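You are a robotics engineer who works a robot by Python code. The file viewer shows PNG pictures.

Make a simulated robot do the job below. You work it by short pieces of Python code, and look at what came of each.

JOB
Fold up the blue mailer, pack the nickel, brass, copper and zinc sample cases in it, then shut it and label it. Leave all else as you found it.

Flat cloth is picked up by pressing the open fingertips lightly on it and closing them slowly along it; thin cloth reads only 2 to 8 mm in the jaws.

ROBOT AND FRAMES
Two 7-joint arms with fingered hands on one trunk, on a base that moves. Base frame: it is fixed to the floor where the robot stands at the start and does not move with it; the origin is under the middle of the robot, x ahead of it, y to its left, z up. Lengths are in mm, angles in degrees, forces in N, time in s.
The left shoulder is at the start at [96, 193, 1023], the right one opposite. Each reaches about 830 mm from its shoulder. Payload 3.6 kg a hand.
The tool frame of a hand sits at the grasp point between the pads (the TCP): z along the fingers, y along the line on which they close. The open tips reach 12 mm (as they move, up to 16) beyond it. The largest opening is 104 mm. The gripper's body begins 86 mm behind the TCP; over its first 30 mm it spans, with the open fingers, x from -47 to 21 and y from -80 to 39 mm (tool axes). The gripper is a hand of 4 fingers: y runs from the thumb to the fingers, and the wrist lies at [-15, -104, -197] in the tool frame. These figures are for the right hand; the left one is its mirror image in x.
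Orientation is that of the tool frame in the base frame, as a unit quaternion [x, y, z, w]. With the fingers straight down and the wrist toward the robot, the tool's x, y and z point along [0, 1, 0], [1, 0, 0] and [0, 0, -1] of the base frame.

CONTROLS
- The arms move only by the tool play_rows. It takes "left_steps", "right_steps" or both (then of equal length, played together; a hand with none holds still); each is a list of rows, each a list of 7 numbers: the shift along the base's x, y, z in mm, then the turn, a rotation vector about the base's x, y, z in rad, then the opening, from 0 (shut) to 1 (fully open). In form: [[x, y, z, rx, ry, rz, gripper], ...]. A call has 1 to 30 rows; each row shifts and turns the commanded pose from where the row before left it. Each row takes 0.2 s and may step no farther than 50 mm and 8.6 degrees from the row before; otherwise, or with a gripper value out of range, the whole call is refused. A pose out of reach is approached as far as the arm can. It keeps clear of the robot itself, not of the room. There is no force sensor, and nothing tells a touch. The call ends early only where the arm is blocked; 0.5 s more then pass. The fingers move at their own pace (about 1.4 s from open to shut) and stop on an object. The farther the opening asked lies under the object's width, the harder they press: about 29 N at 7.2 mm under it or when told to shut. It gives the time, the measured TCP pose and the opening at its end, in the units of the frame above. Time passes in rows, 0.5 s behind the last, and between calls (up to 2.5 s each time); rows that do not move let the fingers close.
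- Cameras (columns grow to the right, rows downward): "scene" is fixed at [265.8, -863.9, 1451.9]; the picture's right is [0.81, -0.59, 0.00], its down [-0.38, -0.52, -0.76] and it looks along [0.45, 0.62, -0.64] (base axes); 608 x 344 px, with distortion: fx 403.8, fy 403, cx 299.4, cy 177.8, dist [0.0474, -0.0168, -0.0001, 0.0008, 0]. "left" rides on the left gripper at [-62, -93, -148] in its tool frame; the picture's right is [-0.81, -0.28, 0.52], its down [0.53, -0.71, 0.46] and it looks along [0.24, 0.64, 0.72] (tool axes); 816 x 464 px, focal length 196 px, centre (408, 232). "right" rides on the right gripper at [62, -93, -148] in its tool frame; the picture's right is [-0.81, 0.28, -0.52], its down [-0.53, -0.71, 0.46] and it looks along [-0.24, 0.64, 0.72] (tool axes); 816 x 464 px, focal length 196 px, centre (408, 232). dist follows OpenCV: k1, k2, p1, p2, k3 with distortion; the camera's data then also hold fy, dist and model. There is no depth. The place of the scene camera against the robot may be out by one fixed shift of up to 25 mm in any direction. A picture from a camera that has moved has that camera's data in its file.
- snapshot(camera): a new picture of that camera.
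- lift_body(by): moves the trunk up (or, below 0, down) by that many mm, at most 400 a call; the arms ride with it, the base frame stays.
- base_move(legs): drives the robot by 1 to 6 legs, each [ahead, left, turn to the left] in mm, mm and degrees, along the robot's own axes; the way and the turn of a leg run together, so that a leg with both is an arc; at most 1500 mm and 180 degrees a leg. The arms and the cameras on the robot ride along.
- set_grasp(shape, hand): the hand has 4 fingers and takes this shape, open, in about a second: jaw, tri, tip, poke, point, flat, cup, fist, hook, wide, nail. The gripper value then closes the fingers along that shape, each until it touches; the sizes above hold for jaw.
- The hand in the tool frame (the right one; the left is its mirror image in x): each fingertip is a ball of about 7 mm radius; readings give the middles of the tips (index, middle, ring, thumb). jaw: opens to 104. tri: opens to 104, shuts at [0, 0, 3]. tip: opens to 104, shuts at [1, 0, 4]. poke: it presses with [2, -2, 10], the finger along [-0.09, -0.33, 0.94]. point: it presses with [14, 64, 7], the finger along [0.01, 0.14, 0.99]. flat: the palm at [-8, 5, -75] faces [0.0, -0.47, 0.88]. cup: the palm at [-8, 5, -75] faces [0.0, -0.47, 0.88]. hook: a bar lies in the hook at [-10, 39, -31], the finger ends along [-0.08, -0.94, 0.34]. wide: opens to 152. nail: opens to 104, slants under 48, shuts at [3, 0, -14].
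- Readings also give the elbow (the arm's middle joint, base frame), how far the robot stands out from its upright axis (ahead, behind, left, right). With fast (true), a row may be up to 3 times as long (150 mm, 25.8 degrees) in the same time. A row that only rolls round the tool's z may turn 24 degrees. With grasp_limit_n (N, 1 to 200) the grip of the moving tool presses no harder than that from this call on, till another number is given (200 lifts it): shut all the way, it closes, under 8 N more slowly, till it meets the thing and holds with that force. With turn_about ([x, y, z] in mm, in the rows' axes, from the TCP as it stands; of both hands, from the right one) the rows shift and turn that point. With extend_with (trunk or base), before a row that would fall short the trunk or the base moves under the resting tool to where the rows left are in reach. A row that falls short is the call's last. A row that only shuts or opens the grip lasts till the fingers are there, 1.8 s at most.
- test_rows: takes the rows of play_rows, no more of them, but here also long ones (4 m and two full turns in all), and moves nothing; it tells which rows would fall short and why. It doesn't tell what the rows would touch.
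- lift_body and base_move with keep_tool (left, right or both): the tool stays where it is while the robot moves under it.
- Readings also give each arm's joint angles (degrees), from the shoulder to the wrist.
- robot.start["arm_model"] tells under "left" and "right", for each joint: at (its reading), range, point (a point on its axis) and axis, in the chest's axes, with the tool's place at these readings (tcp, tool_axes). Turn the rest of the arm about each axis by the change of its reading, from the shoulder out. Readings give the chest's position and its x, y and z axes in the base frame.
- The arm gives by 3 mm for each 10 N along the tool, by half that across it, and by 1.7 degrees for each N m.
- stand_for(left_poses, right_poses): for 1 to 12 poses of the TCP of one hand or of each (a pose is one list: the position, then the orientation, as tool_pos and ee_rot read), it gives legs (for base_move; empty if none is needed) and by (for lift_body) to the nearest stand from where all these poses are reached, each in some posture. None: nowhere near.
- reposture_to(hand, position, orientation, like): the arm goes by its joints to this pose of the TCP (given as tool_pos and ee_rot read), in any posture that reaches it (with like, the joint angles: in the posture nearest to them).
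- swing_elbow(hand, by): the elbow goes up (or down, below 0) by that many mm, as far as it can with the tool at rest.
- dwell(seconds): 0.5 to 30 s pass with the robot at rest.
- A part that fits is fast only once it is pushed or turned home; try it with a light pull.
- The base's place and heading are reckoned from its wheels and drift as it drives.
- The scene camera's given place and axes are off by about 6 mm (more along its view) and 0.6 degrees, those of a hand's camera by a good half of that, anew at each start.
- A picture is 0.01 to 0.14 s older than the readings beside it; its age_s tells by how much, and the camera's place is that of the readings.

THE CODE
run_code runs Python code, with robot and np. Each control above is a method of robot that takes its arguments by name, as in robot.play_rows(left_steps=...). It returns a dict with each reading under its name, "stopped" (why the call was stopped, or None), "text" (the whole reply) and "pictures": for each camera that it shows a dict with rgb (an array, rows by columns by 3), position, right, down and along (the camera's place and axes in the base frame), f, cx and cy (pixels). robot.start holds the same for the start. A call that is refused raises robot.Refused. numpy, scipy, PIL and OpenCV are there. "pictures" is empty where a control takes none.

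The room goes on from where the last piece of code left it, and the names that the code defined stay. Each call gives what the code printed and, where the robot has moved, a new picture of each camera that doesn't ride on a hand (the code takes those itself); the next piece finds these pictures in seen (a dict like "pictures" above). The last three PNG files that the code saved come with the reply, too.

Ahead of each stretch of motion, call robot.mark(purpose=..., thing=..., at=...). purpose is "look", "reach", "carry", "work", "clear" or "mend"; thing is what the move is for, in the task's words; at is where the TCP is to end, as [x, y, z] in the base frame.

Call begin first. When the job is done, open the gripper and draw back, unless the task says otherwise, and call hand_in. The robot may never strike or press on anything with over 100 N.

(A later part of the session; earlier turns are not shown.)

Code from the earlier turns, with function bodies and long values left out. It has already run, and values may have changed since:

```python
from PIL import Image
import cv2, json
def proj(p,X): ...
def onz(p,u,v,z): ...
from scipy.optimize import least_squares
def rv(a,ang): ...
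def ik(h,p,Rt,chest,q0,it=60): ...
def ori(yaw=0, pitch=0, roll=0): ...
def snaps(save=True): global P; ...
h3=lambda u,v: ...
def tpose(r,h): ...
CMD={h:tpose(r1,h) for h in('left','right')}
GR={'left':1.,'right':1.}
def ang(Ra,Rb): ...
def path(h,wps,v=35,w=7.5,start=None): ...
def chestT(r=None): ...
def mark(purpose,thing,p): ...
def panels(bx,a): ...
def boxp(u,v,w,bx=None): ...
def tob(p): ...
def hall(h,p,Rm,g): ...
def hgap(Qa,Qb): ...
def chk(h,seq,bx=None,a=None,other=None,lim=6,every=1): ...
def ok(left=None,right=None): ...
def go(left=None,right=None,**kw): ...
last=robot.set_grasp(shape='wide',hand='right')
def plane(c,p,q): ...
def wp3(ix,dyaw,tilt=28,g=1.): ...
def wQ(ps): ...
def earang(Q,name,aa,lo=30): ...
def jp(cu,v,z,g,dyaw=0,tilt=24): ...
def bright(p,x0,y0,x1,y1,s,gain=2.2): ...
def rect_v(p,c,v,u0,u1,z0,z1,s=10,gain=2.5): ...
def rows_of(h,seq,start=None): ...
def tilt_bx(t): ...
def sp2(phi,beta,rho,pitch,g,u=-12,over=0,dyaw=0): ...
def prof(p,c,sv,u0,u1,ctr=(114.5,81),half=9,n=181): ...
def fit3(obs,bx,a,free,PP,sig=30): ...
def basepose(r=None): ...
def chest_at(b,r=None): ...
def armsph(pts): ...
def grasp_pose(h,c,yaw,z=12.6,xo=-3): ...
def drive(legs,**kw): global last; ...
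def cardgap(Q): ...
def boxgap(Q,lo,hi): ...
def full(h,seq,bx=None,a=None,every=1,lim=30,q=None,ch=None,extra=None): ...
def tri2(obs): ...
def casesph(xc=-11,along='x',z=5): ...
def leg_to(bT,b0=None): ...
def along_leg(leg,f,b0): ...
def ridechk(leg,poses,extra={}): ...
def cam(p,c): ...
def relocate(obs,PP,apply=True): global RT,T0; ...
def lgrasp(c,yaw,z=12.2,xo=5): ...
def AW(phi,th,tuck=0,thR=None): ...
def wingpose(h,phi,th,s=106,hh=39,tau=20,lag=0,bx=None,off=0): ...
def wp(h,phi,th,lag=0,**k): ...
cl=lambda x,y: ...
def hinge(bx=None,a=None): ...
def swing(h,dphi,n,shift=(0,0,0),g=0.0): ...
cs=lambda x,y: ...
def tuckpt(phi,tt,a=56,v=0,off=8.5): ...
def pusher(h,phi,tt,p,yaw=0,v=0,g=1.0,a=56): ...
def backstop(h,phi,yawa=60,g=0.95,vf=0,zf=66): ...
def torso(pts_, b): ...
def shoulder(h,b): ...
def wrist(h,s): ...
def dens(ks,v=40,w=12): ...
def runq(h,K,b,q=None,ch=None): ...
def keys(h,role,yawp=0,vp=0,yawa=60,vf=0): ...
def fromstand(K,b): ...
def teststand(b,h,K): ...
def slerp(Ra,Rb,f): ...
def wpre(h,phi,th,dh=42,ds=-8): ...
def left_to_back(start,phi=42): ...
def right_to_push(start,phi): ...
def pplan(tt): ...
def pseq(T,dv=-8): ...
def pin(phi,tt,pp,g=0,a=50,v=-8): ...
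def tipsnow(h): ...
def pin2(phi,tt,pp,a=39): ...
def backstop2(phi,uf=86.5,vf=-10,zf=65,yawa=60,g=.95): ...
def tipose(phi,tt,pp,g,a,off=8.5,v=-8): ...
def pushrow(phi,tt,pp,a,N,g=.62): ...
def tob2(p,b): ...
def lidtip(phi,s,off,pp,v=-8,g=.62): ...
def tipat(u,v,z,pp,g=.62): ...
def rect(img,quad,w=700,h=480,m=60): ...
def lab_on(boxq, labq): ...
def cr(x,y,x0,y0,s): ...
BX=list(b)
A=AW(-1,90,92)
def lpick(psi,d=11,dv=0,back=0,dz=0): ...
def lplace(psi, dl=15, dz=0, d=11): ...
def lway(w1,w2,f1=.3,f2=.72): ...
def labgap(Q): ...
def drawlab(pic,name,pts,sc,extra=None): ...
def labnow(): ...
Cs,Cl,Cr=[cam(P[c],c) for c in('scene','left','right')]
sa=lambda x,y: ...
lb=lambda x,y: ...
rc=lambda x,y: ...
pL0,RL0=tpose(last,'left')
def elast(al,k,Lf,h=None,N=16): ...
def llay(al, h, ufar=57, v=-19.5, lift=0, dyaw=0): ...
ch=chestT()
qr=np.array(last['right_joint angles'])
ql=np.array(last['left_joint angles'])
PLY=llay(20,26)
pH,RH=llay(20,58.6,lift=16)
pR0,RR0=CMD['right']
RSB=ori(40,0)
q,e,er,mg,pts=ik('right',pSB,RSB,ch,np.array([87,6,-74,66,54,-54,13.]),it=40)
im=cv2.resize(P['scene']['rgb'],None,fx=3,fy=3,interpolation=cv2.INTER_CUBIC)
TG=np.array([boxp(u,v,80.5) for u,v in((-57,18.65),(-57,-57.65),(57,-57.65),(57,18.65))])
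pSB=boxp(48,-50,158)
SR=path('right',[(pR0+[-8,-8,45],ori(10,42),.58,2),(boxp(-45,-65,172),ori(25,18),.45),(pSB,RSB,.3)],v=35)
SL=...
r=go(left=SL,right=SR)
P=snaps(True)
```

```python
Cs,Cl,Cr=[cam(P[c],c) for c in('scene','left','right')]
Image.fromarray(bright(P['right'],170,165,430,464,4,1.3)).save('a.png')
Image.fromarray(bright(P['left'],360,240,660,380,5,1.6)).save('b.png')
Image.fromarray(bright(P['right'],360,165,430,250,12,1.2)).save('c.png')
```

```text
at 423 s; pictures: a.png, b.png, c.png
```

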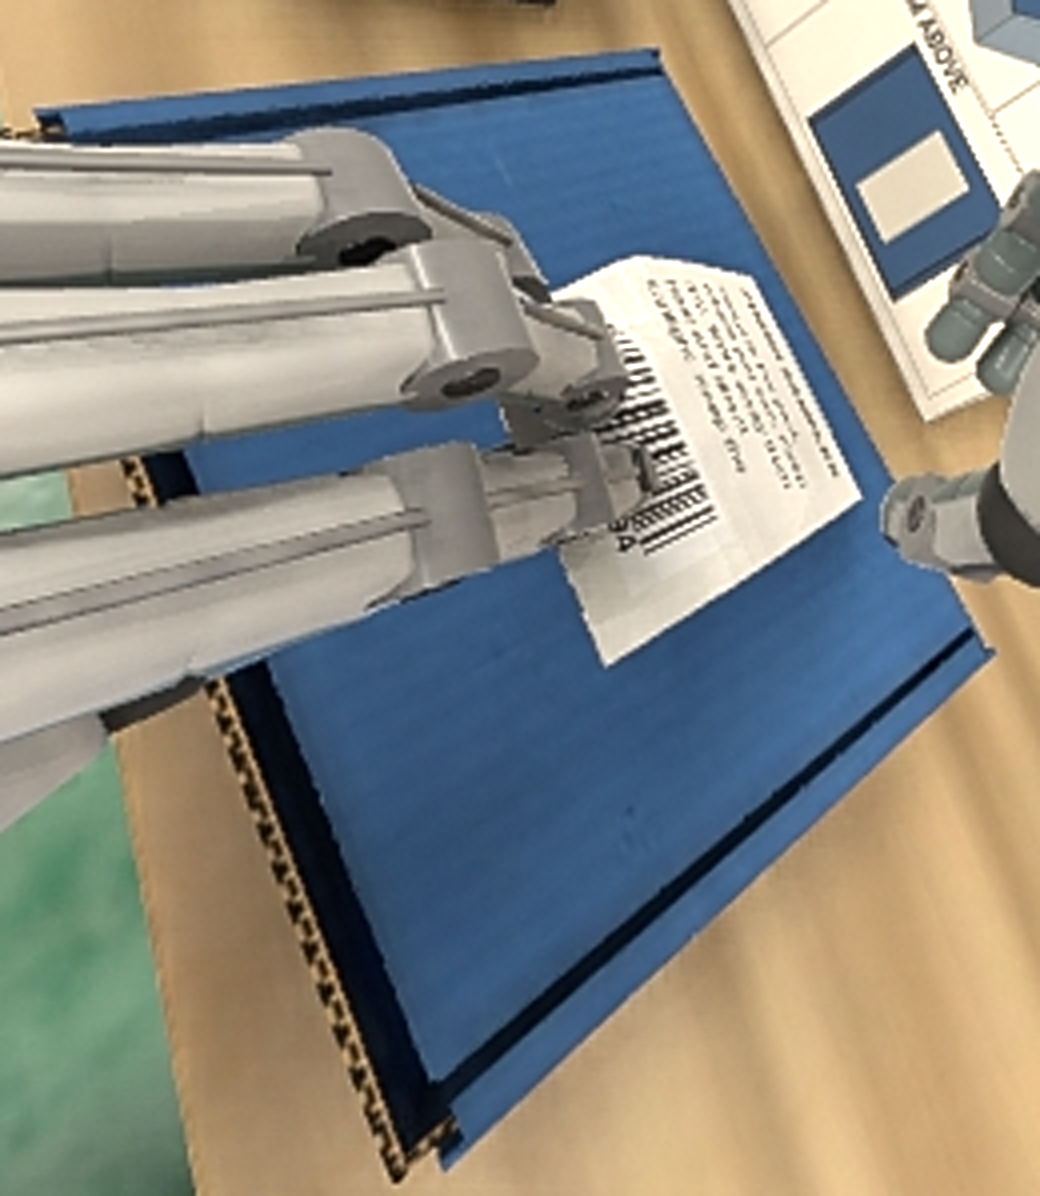

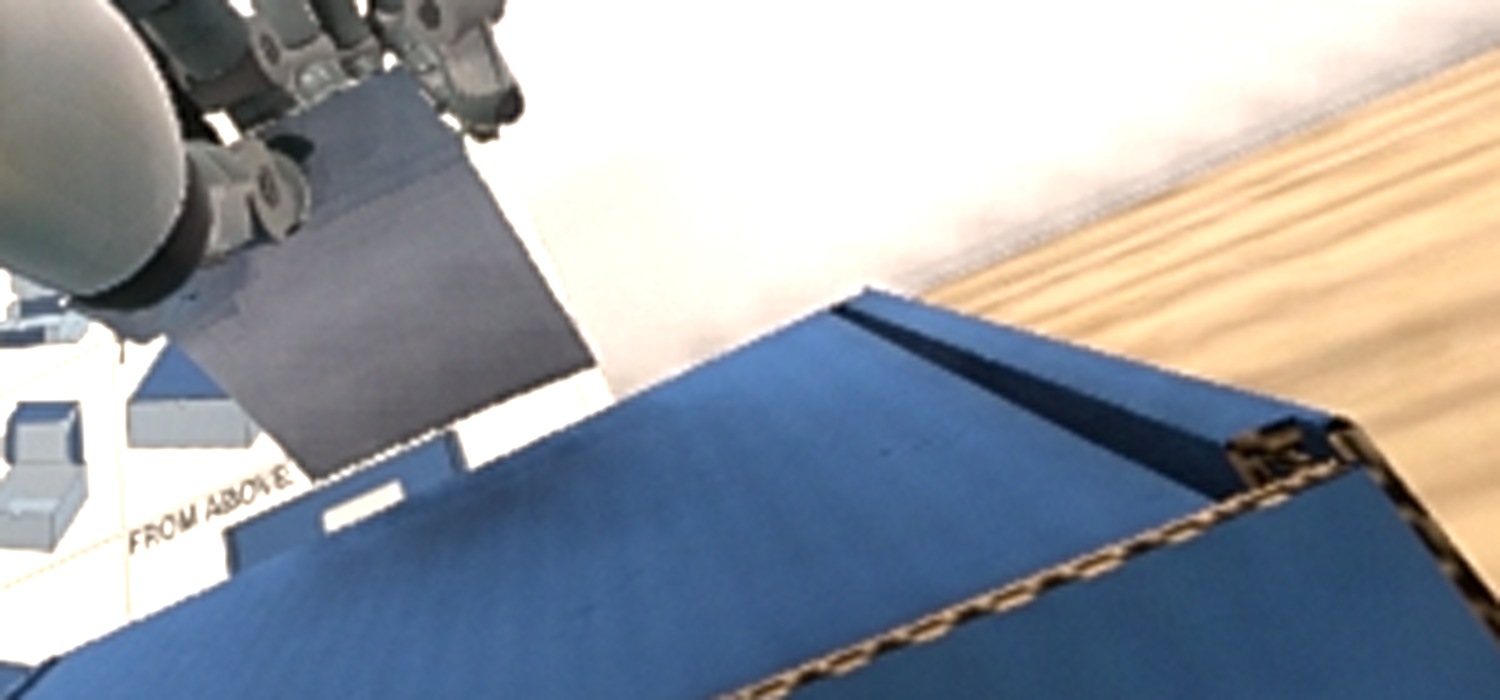

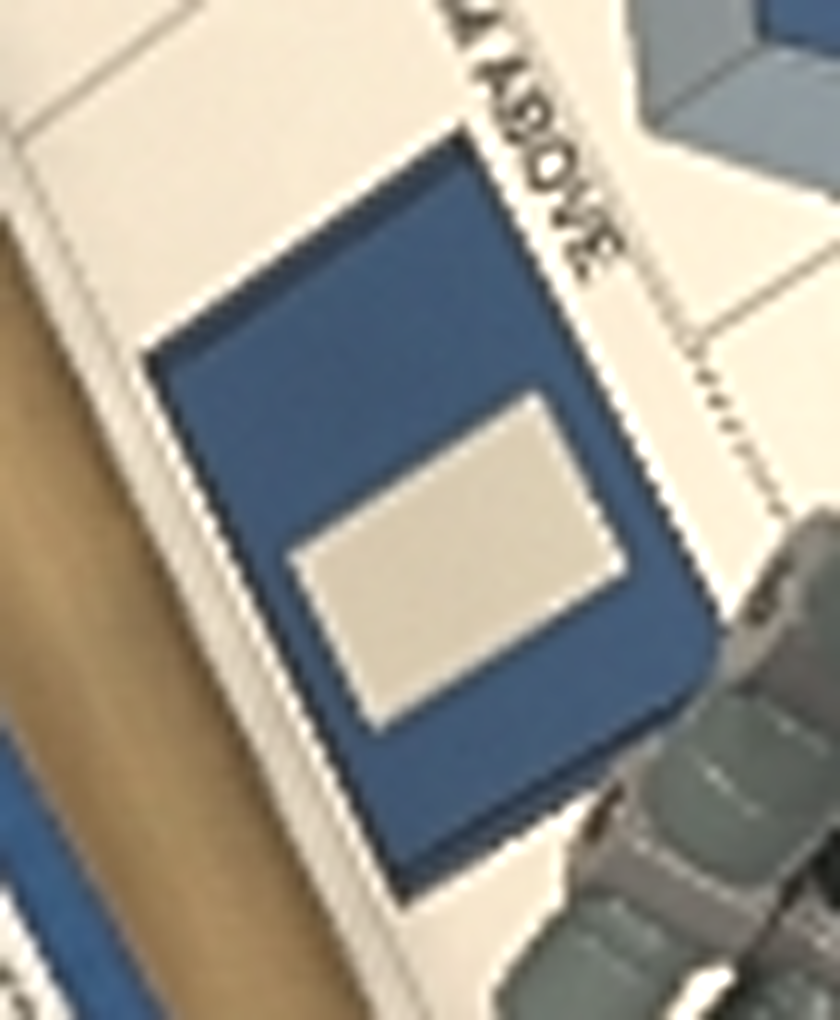

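```python
ra=lambda x,y:cr(x,y,170,165,4); lb=lambda x,y:cr(x,y,360,240,5)
def sh(n,t): print(n,tob(t[0]).round(1),t[1]); return tob(t[0])
fr=sh('FR',tri2([(Cr,ra(862,496)),(Cl,lb(596,365))])); sh('FRs',tri2([(Cr,ra(862,496)),(Cl,lb(596,365)),(Cs,h3(714,442))]))
fl=sh('FL',tri2([(Cr,ra(751,275)),(Cl,lb(316,481))]))
nr=sh('NR',tri2([(Cr,ra(606,667)),(Cl,lb(402,63))]))
print('far edge yaw',np.degrees(np.arctan2(-(fl-fr)[0],(fl-fr)[1])),'right edge yaw',np.degrees(np.arctan2((fr-nr)[1],(fr-nr)[0])),(fl+fr)/2)
sh('rim back right',tri2([(Cr,ra(995,652)),(Cl,lb(868,286))]))
sh('rim front right',tri2([(Cr,ra(447,1172)),(Cl,lb(1335,417))]))
sh('front wall top right',tri2([(Cr,ra(395,1183)),(Cl,lb(1362,462))]))
sh('rim back left',tri2([(Cr,ra(659,48)),(Cl,lb(50,657))]))
for n,uv,z in(('rimBL',(659,48),82),('rimFL',(35,108),82),('rimBR',(995,652),82),('rimFR',(447,1172),82),('lidFR',(430,1083),79),('lidBR',(968,625),81),('lidBL',(662,72),81),('lidF',(270,660),79),('lidF2',(185,452),79)):
    print(n,tob(onz(Cr,*ra(*uv),z)).round(1))
# card
TL=np.array([463,122.]);BL=np.array([142,355.]);BR=np.array([403,910.])
def inter(a,b,c,d):
    l=np.cross(np.r_[a,1],np.r_[b,1]); m=np.cross(np.r_[c,1],np.r_[d,1]); x=np.cross(l,m); return x[:2]/x[2]
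TR=inter(TL,[722,618],BR,[680,732]); print(TR)
Hh=cv2.getPerspectiveTransform(np.float32([TL,TR,BR,BL]),np.float32([[1,1],[1,-1],[-1,-1],[-1,1]]))
print(cv2.perspectiveTransform(np.float32([[[537,390],[629,565],[378,732],[288,555]]]),Hh))
pl,_=panels(BX,A); print({k:(tob(v).min(0).round(1).tolist(),tob(v).max(0).round(1).tolist()) for k,v in pl.items()})
```

```text
FR [ 55.7 -54.2  93.2] [0.6, 0.6]
FRs [ 56.3 -54.9  91. ] [1.3, 2.1, 1.2]
FL [57.3 20.6 95.7] [1.3, 1.4]
NR [-35.  -54.5 158.5] [1.2, 0.9]
far edge yaw -1.2011934723311044 right edge yaw 0.2105358200789365 [ 56.49900784 -16.78766116  94.4455534 ]
rim back right [  77.  -117.4   81.7] [1.0, 1.0]
rim front right [ -77.  -118.2   81.4] [0.4, 0.4]
front wall top right [ -83.9 -114.3   80.2] [1.4, 1.8]
rim back left [ 76.6 117.9  81.5] [1.5, 1.5]
rimBL [ 75.7 119.7  82. ]
rimFL [-77.6 119.8  82. ]
rimBR [  76.8 -116.1   82. ]
rimFR [ -77.  -117.8   82. ]
lidFR [ -75.  -104.7   79. ]
lidBR [  73.5 -104.8   81. ]
lidBL [ 72.7 110.1  81. ]
lidF [-74.5 -19.   79. ]
lidF2 [-75.1  30.   79. ]
[756.01973907 683.14977056]
[[[ 0.7190953   0.13207826]
  [ 0.7273789  -0.48934558]
  [-0.7314448  -0.48997638]
  [-0.7573624   0.15098307]]]
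{'base': ([-76.7, -117.5, 2.5], [76.7, 117.5, 2.5]), 'F': ([-84.9, -114.6, 2.5], [-76.7, 114.6, 78.9]), 'eFL': ([-84.6, 114.6, 5.5], [-5.6, 114.6, 77.6]), 'eFR': ([-84.6, -114.6, 5.5], [-5.6, -114.6, 77.6]), 'B': ([76.7, -114.6, 2.5], [77.6, 114.6, 79.3]), 'eBL': ([4.5, 114.6, 5.5], [77.6, 114.6, 76.5]), 'eBR': ([4.5, -114.6, 5.5], [77.6, -114.6, 76.5]), 'oL': ([-77.0, 117.5, 2.5], [77.0, 117.5, 80.2]), 'sL': ([-73.5, 111.5, 80.2], [73.5, 117.5, 80.2]), 'iL': ([-73.5, 111.5, 5.2], [73.5, 111.5, 80.2]), 'oR': ([-77.0, -117.5, 2.5], [77.0, -117.5, 80.2]), 'sR': ([-73.5, -117.5, 80.2], [73.5, -111.5, 80.2]), 'iR': ([-73.5, -111.5, 5.2], [73.5, -111.5, 80.2]), 'lid': ([-70.8, -106.8, 76.7], [77.6, 106.8, 79.3]), 'tuck': ([-70.8, -101.5, 7.8], [-67.2, 101.5, 76.7]), 'wL': ([-63.3, 106.8, 9.8], [75.6, 106.8, 79.3]), 'wR': ([-63.3, -106.8, 9.8], [75.6, -106.8, 79.3])}
at 423 s; pictures: none, as the robot has not moved
```

```python
s=least_squares(lambda a:[elast(20,*a)[0][-1]-84.1,elast(20,*a)[1][-1]-60.9],[2.6,104],diff_step=1e-3); KK,LF=s.x; print(s.x)
ERRL=np.array([-1.2,-.6,.2])
def lay(h,slack=0):
    p,Rm=llay(20,h,ufar=57+slack,v=-19.5-3.7,dyaw=.4); return p-ERRL,Rm,0
SL=path('left',[(lay(60.9)[0]+[0,0,5],lay(60.9)[1],0,1),(*lay(58),1),(*lay(49),1),(*lay(40,.3),1),(*lay(32,.7),1),(*lay(27.5,1),1),(*lay(26,1.2),1)])
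print([tob(s[0]).round(1).tolist() for s in SL])
pHD=boxp(42,-20,118)
SR=path('right',[(pHD,RSB,0.0,7)])
chk('left',SL,other=SR); print([round(hgap(hall('left',*SL[i]),hall('right',*SR[i]))) for i in range(7)])
mark('carry','label',SL[-1][0])
r=go(left=SL,right=SR)
print(r['stopped'],tob(tpose(r,'left')[0]).round(1),ang(tpose(r,'left')[1],SL[-1][1]))
P=snaps(False); Cs,Cl,Cr=[cam(P[c],c) for c in('scene','left','right')]
TG=np.array([boxp(u,v,z) for u,v,z in((-57,18.15,79),(-57,-58.15,79),(57,-58.15,81),(57,18.15,81))])
Image.fromarray(drawlab(P['right'],'right',TG,2)).save('r.png'); Image.fromarray(drawlab(P['left'],'left',TG,2)).save('l.png')
```

```text
[  2.75386337 104.37642075]
[[-28.6, -25.6, 147.2], [-30.8, -25.6, 139.3], [-36.6, -25.7, 130.3], [-40.6, -25.7, 121.3], [-43.1, -25.7, 113.3], [-44.0, -25.7, 108.8], [-44.1, -25.8, 107.3]]
    left 5 {'lid': 5.8, 'tuck': 5.9}
    left 6 {'lid': 4.3, 'tuck': 4.4}
[42, 42, 46, 49, 51, 51, 50]
  left err [-1.3 -1.2 -0.4] w 0.0 [[-40.8, -34.3, 109.6], [-40.6, -15.9, 109.1], [-42.7, 0.1, 107.9], [-45.3, -27.9, 100.8]]
  right err [0.5 1.  0.6] w 0.0 [[42.3, -11.5, 112.9], [53.0, -25.5, 114.7], [62.3, -39.5, 118.8], [37.0, -23.4, 114.7]]
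  t 425.1 None []
None [-45.4 -27.  106.9] 0.21179042036448317
at 425 s; pictures: scene, r.png, l.png
```

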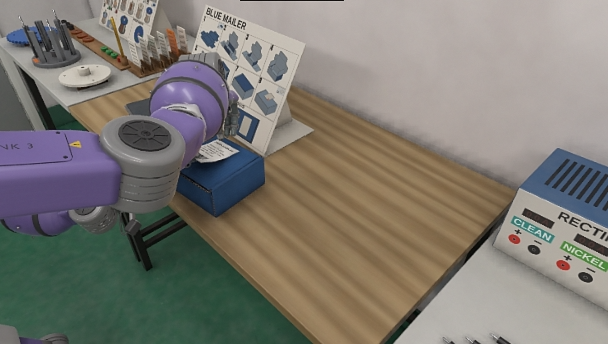

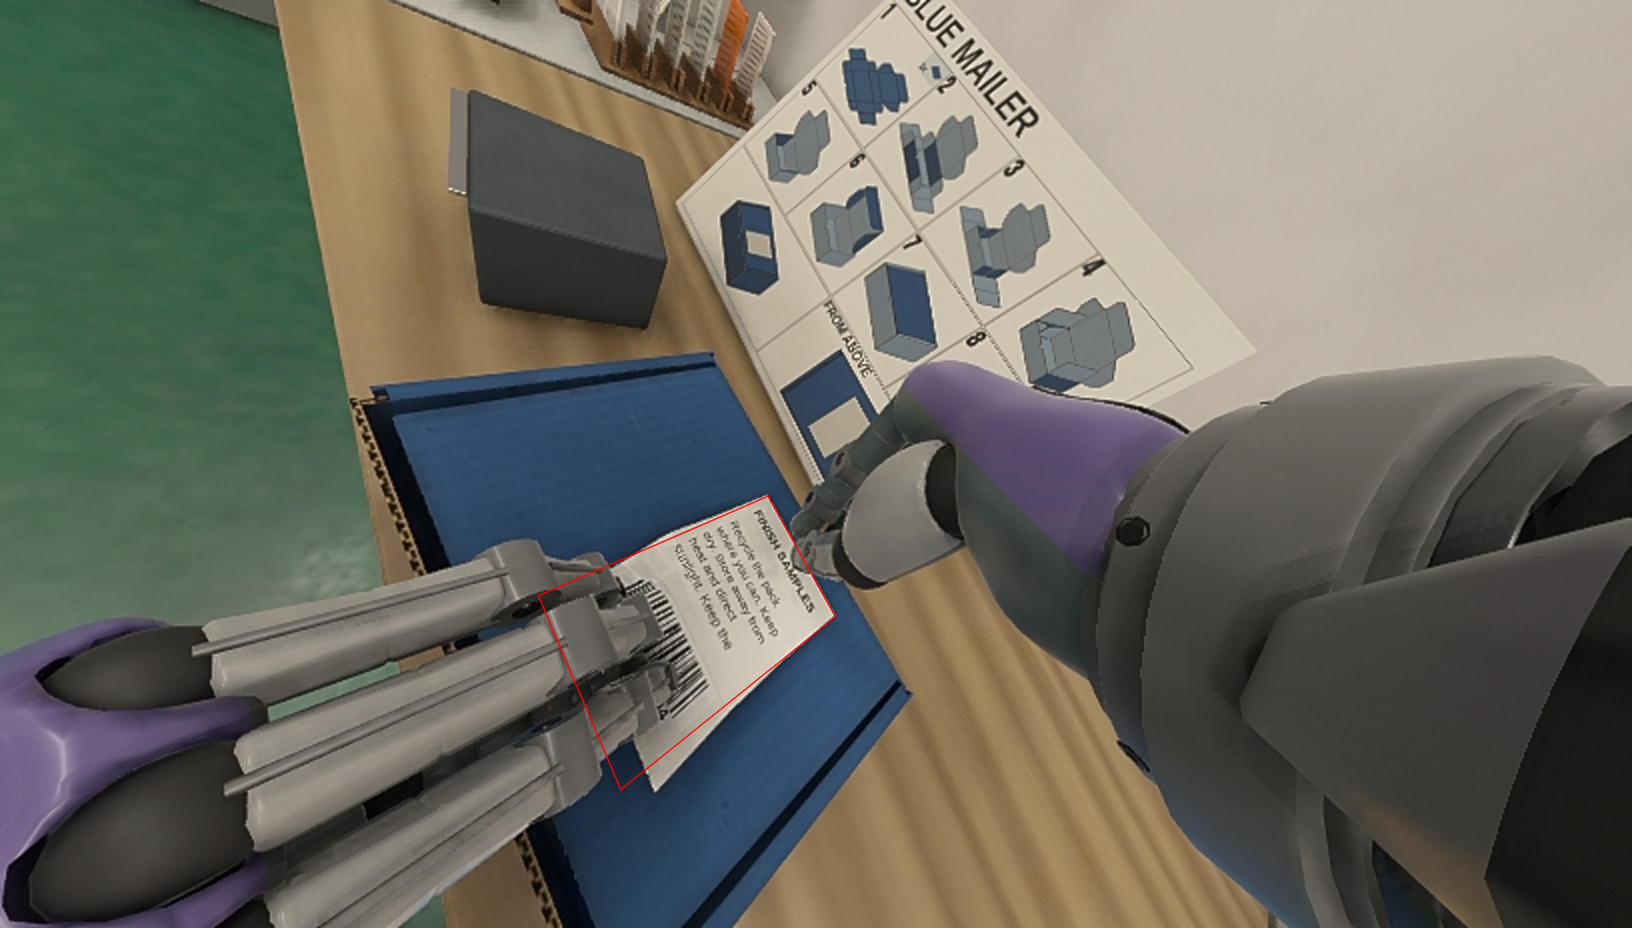

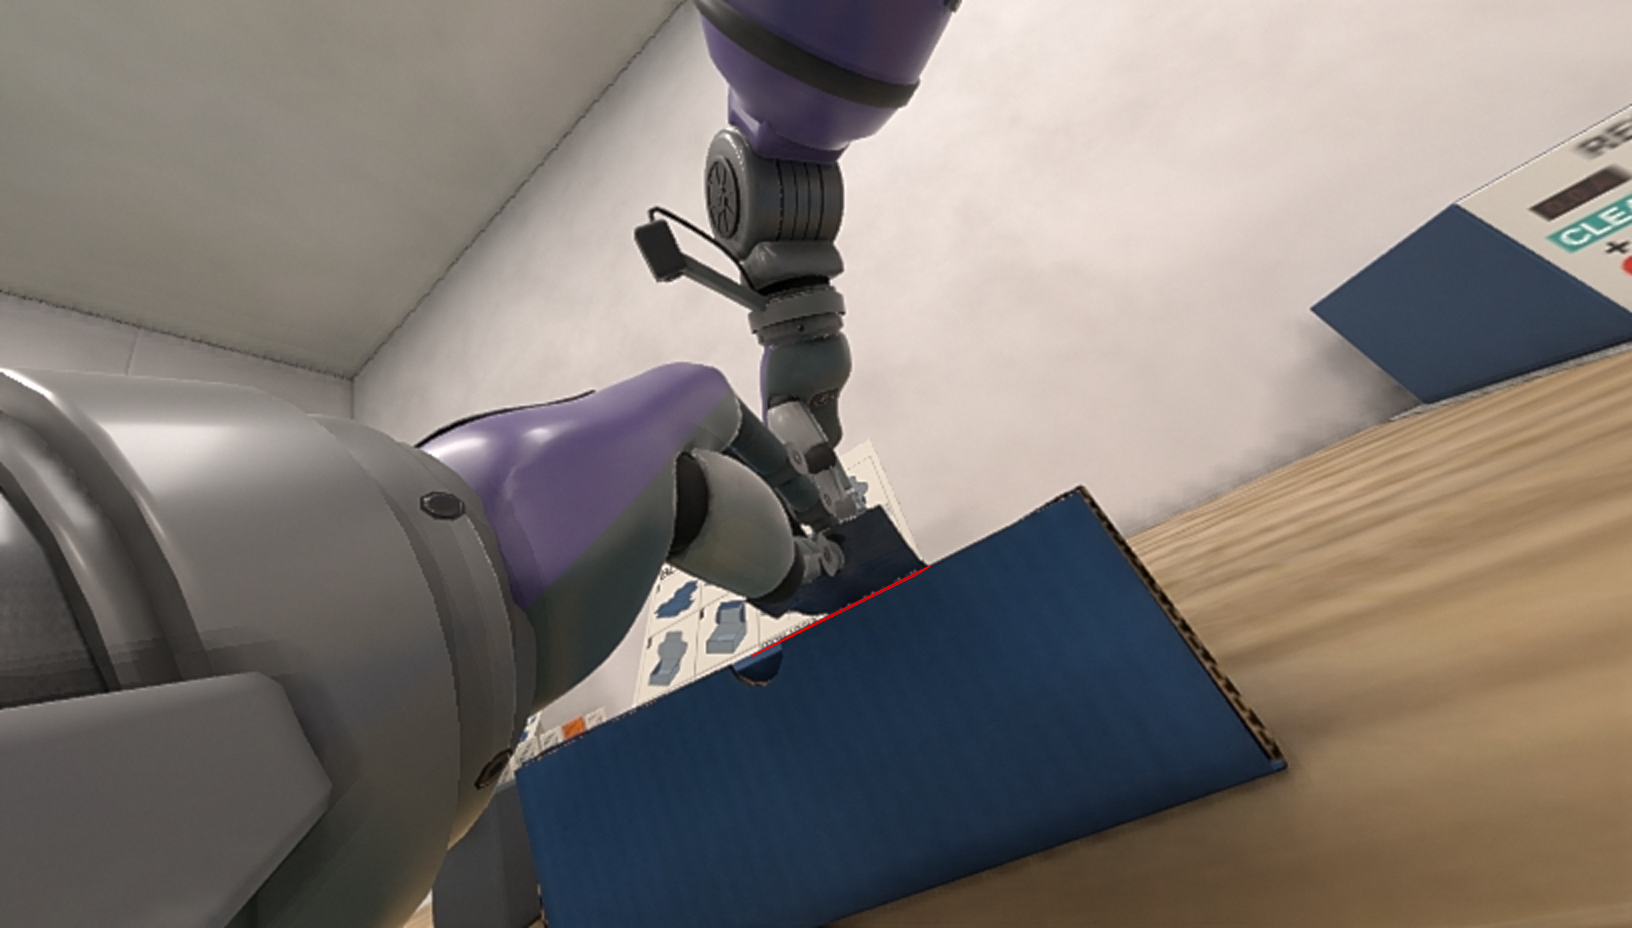

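```python
for h in('left','right'): print(h,tob(CMD[h][0]).round(1),GR[h],tob(tpose(last,h)[0]).round(1))
P=snaps(False); Cs,Cl,Cr=[cam(P[c],c) for c in('scene','left','right')]
pm,Rm_=tpose(last,'right'); print('cam vs last pose',(Cr['position']-(pm+Rm_@[62,-93,-148])).round(1))
pm,Rm_=tpose(last,'left'); print('cam vs last pose',(Cl['position']-(pm+Rm_@[-62,-93,-148])).round(1))
Image.fromarray(bright(P['right'],280,230,440,410,6,1.2)).save('a.png')
Image.fromarray(bright(P['scene'],175,125,275,195,12,1.1)).save('b.png')
```

```text
left [-44.1 -25.8 107.3] 0.0 [-45.4 -27.  106.9]
right [ 42. -20. 118.] 0.0 [ 42.5 -19.  118.6]
cam vs last pose [-0.6  2.3  2.2]
cam vs last pose [3.8 3.4 4.7]
at 425 s; pictures: a.png, b.png
```

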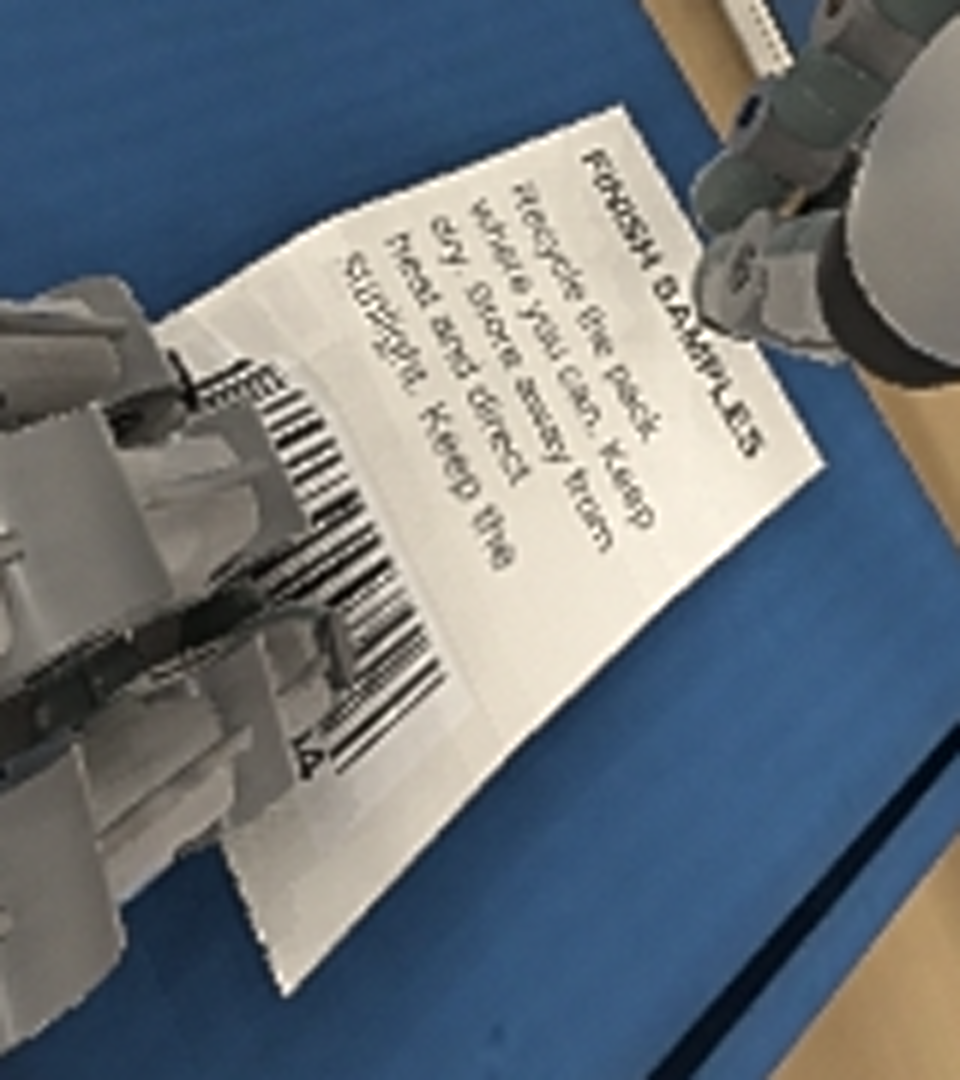

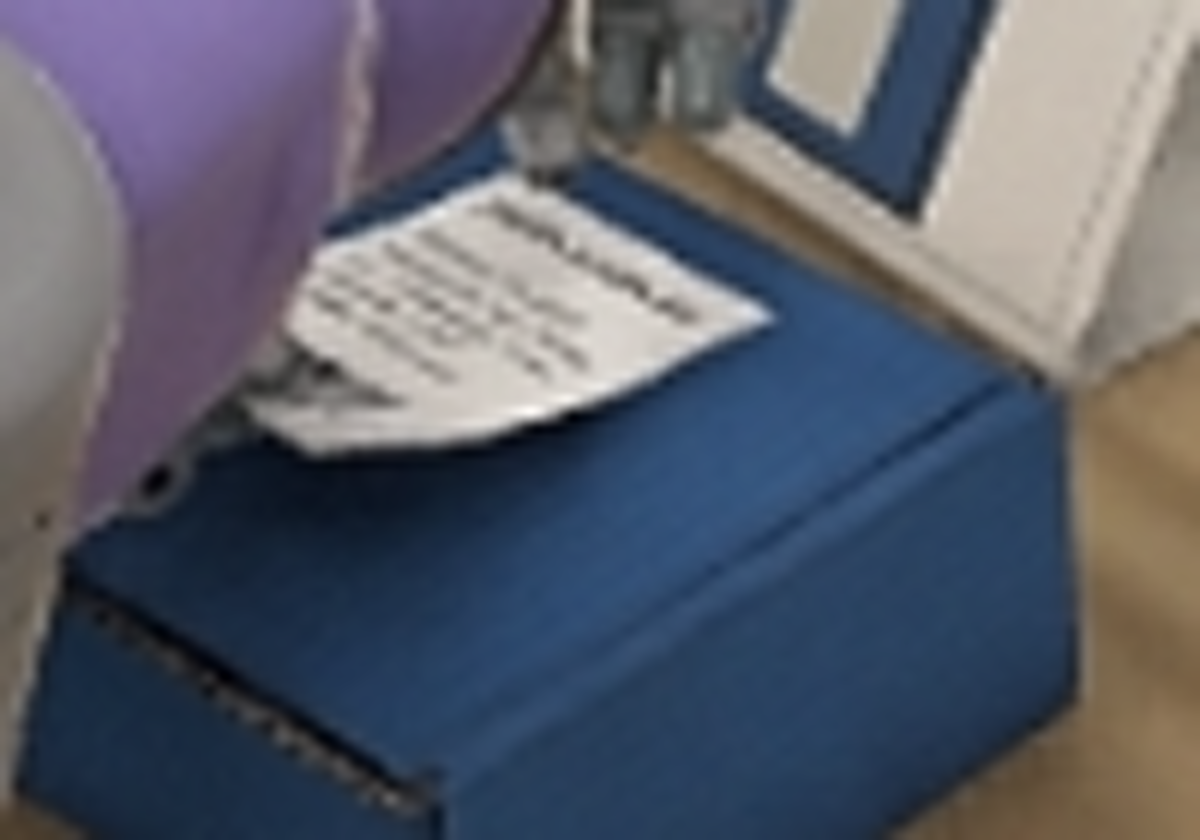

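```python
RPR=ori(40,0)@rv([0,1,0],0)
pp_=boxp(42,-19,88)
SR=path('right',[(boxp(42,-19.3,99),RSB,0,2),(boxp(42,-19,92.5),RSB,0,1),(pp_,RSB,0,2)])
mark('work','label',pp_)
r=go(right=SR)
P=snaps(False); Cs,Cl,Cr=[cam(P[c],c) for c in('scene','left','right')]
Image.fromarray(drawlab(P['right'],'right',TG,2)).save('r.png'); Image.fromarray(bright(P['scene'],175,125,275,195,12,1.1)).save('b.png')
Image.fromarray(bright(P['left'],340,200,520,360,6,1.8)).save('l.png')
```

```text
left err [-1.4 -1.3 -0.4] w 0.0 [[-40.9, -34.4, 109.6], [-40.7, -15.9, 109.0], [-42.7, 0.0, 107.9], [-46.2, -27.4, 99.9]]
  right err [ 1.1 -0.6  5.1] w 0.0 [[40.8, -12.6, 89.3], [51.6, -26.9, 90.7], [62.8, -40.0, 93.4], [43.8, -20.6, 92.5]]
  t 426.6 None []
at 427 s; pictures: scene, r.png, b.png, l.png
```

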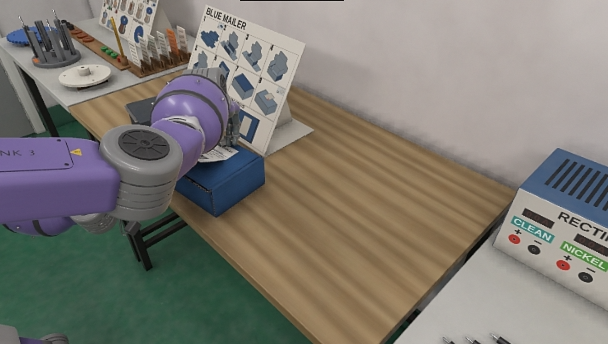

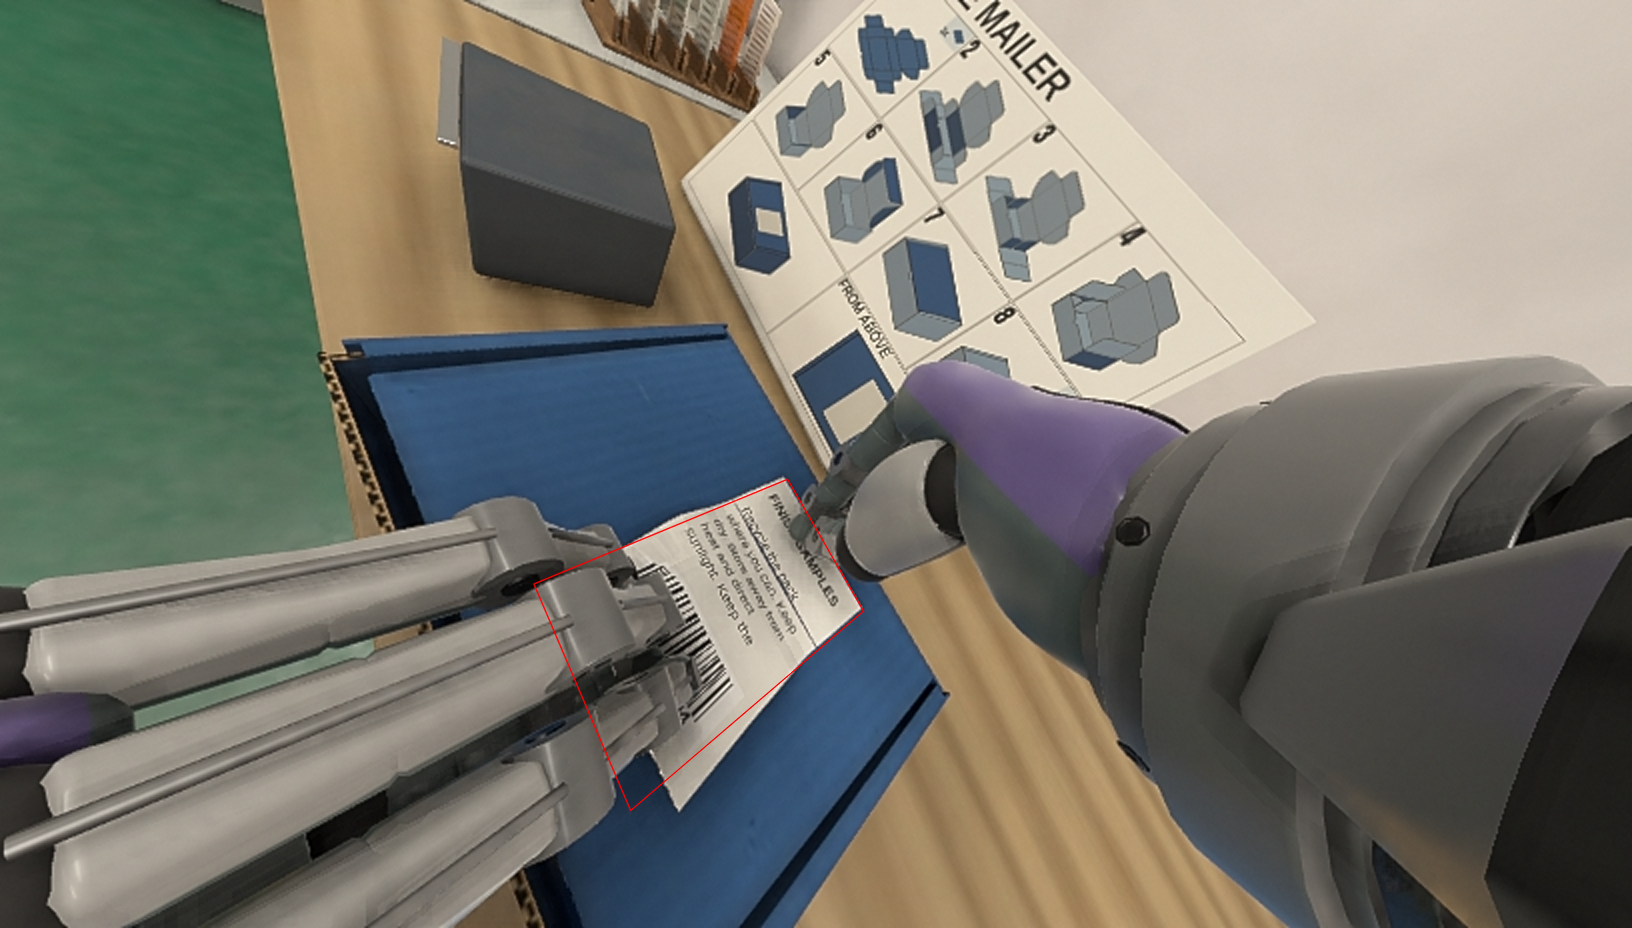

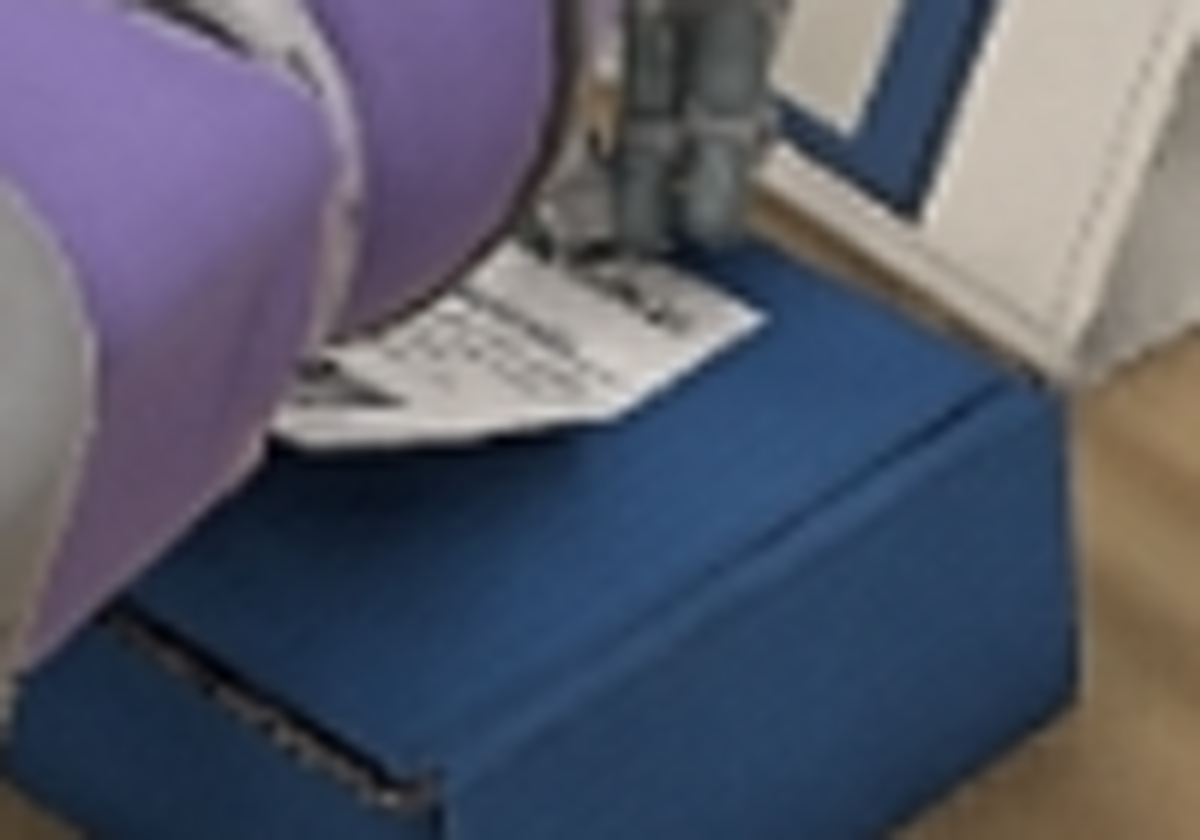

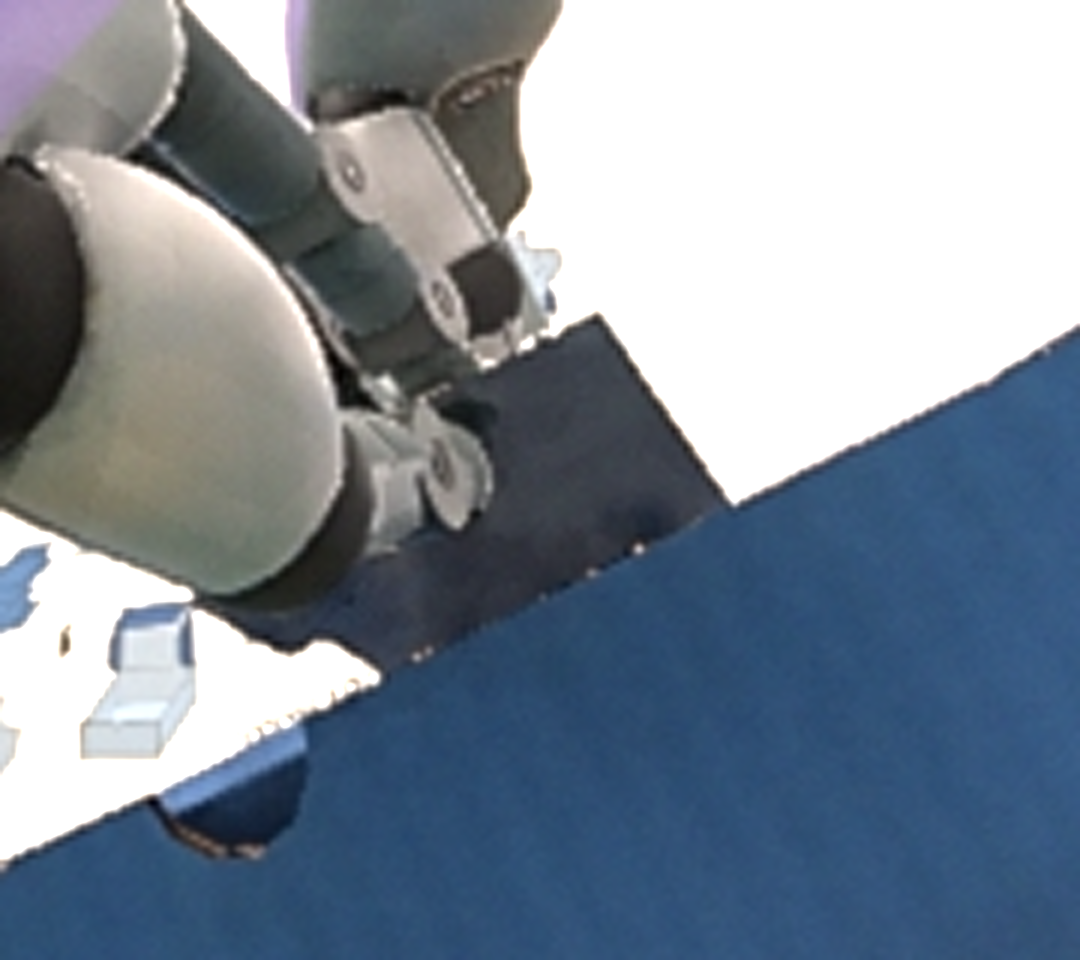

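```python
pl_,Rl_=CMD['left']; ub=rv([0,0,1],BX[2])
pe=pl_+ub@[-75,6,14]
mark('clear','label',pe)
S2=path('left',[(pl_+ub@[-8,0,3],Rl_,.14,2),(pl_+ub@[-32,0,6],Rl_,.16,2),(pe,Rl_,.25,2)],start=(pl_,Rl_,.14))
chk('left',S2,other=(*CMD['right'],0)); print(ok(left=[(pl_,Rl_,.14)]+S2))
r=go(left=[(pl_,Rl_,.14)])
print(r['left_gripper_width'],r['left_fingertips'])
if r['left_gripper_width']>7: r=go(left=S2)
P=snaps(False); Cs,Cl,Cr=[cam(P[c],c) for c in('scene','left','right')]
Image.fromarray(drawlab(P['right'],'right',TG,2)).save('r.png'); Image.fromarray(bright(P['scene'],175,125,275,195,12,1.1)).save('b.png')
Image.fromarray(bright(P['left'],340,200,520,360,6,1.8)).save('l.png')
```

```text
left 0 {'F': 5.3, 'lid': 2.6, 'tuck': 2.6}
    left 1 {'F': 3.4, 'lid': 5.9, 'tuck': 5.9}
    left 2 {'F': 3.3}
True
  left err [-1.4 -1.1 -0.2] w 18.1 [[-37.3, -33.9, 119.0], [-37.0, -16.7, 118.7], [-38.9, 0.1, 119.8], [-49.5, -27.4, 88.4]]
  right err [1.  0.2 1.8] w 0.0 [[39.5, -14.0, 86.4], [53.3, -26.0, 86.9], [62.8, -39.3, 90.1], [47.8, -18.1, 90.8]]
  t 428.4 None []
18.1 [[-6.7, 14.1, 4.2], [10.5, 13.9, 3.1], [27.0, 14.2, -0.5], [-0.3, -18.9, 2.9]]
  left err [-1.1 -2.4  1.2] w 27.7 [[-109.5, -28.3, 139.6], [-109.7, -11.3, 140.2], [-110.8, 6.2, 140.3], [-125.3, -23.0, 100.5]]
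  right err [0.8 0.2 1.6] w 0.0 [[39.0, -12.9, 87.3], [50.7, -24.2, 86.5], [62.6, -39.2, 89.9], [46.3, -17.2, 89.7]]
  t 430.9 None []
at 431 s; pictures: scene, r.png, b.png, l.png
```

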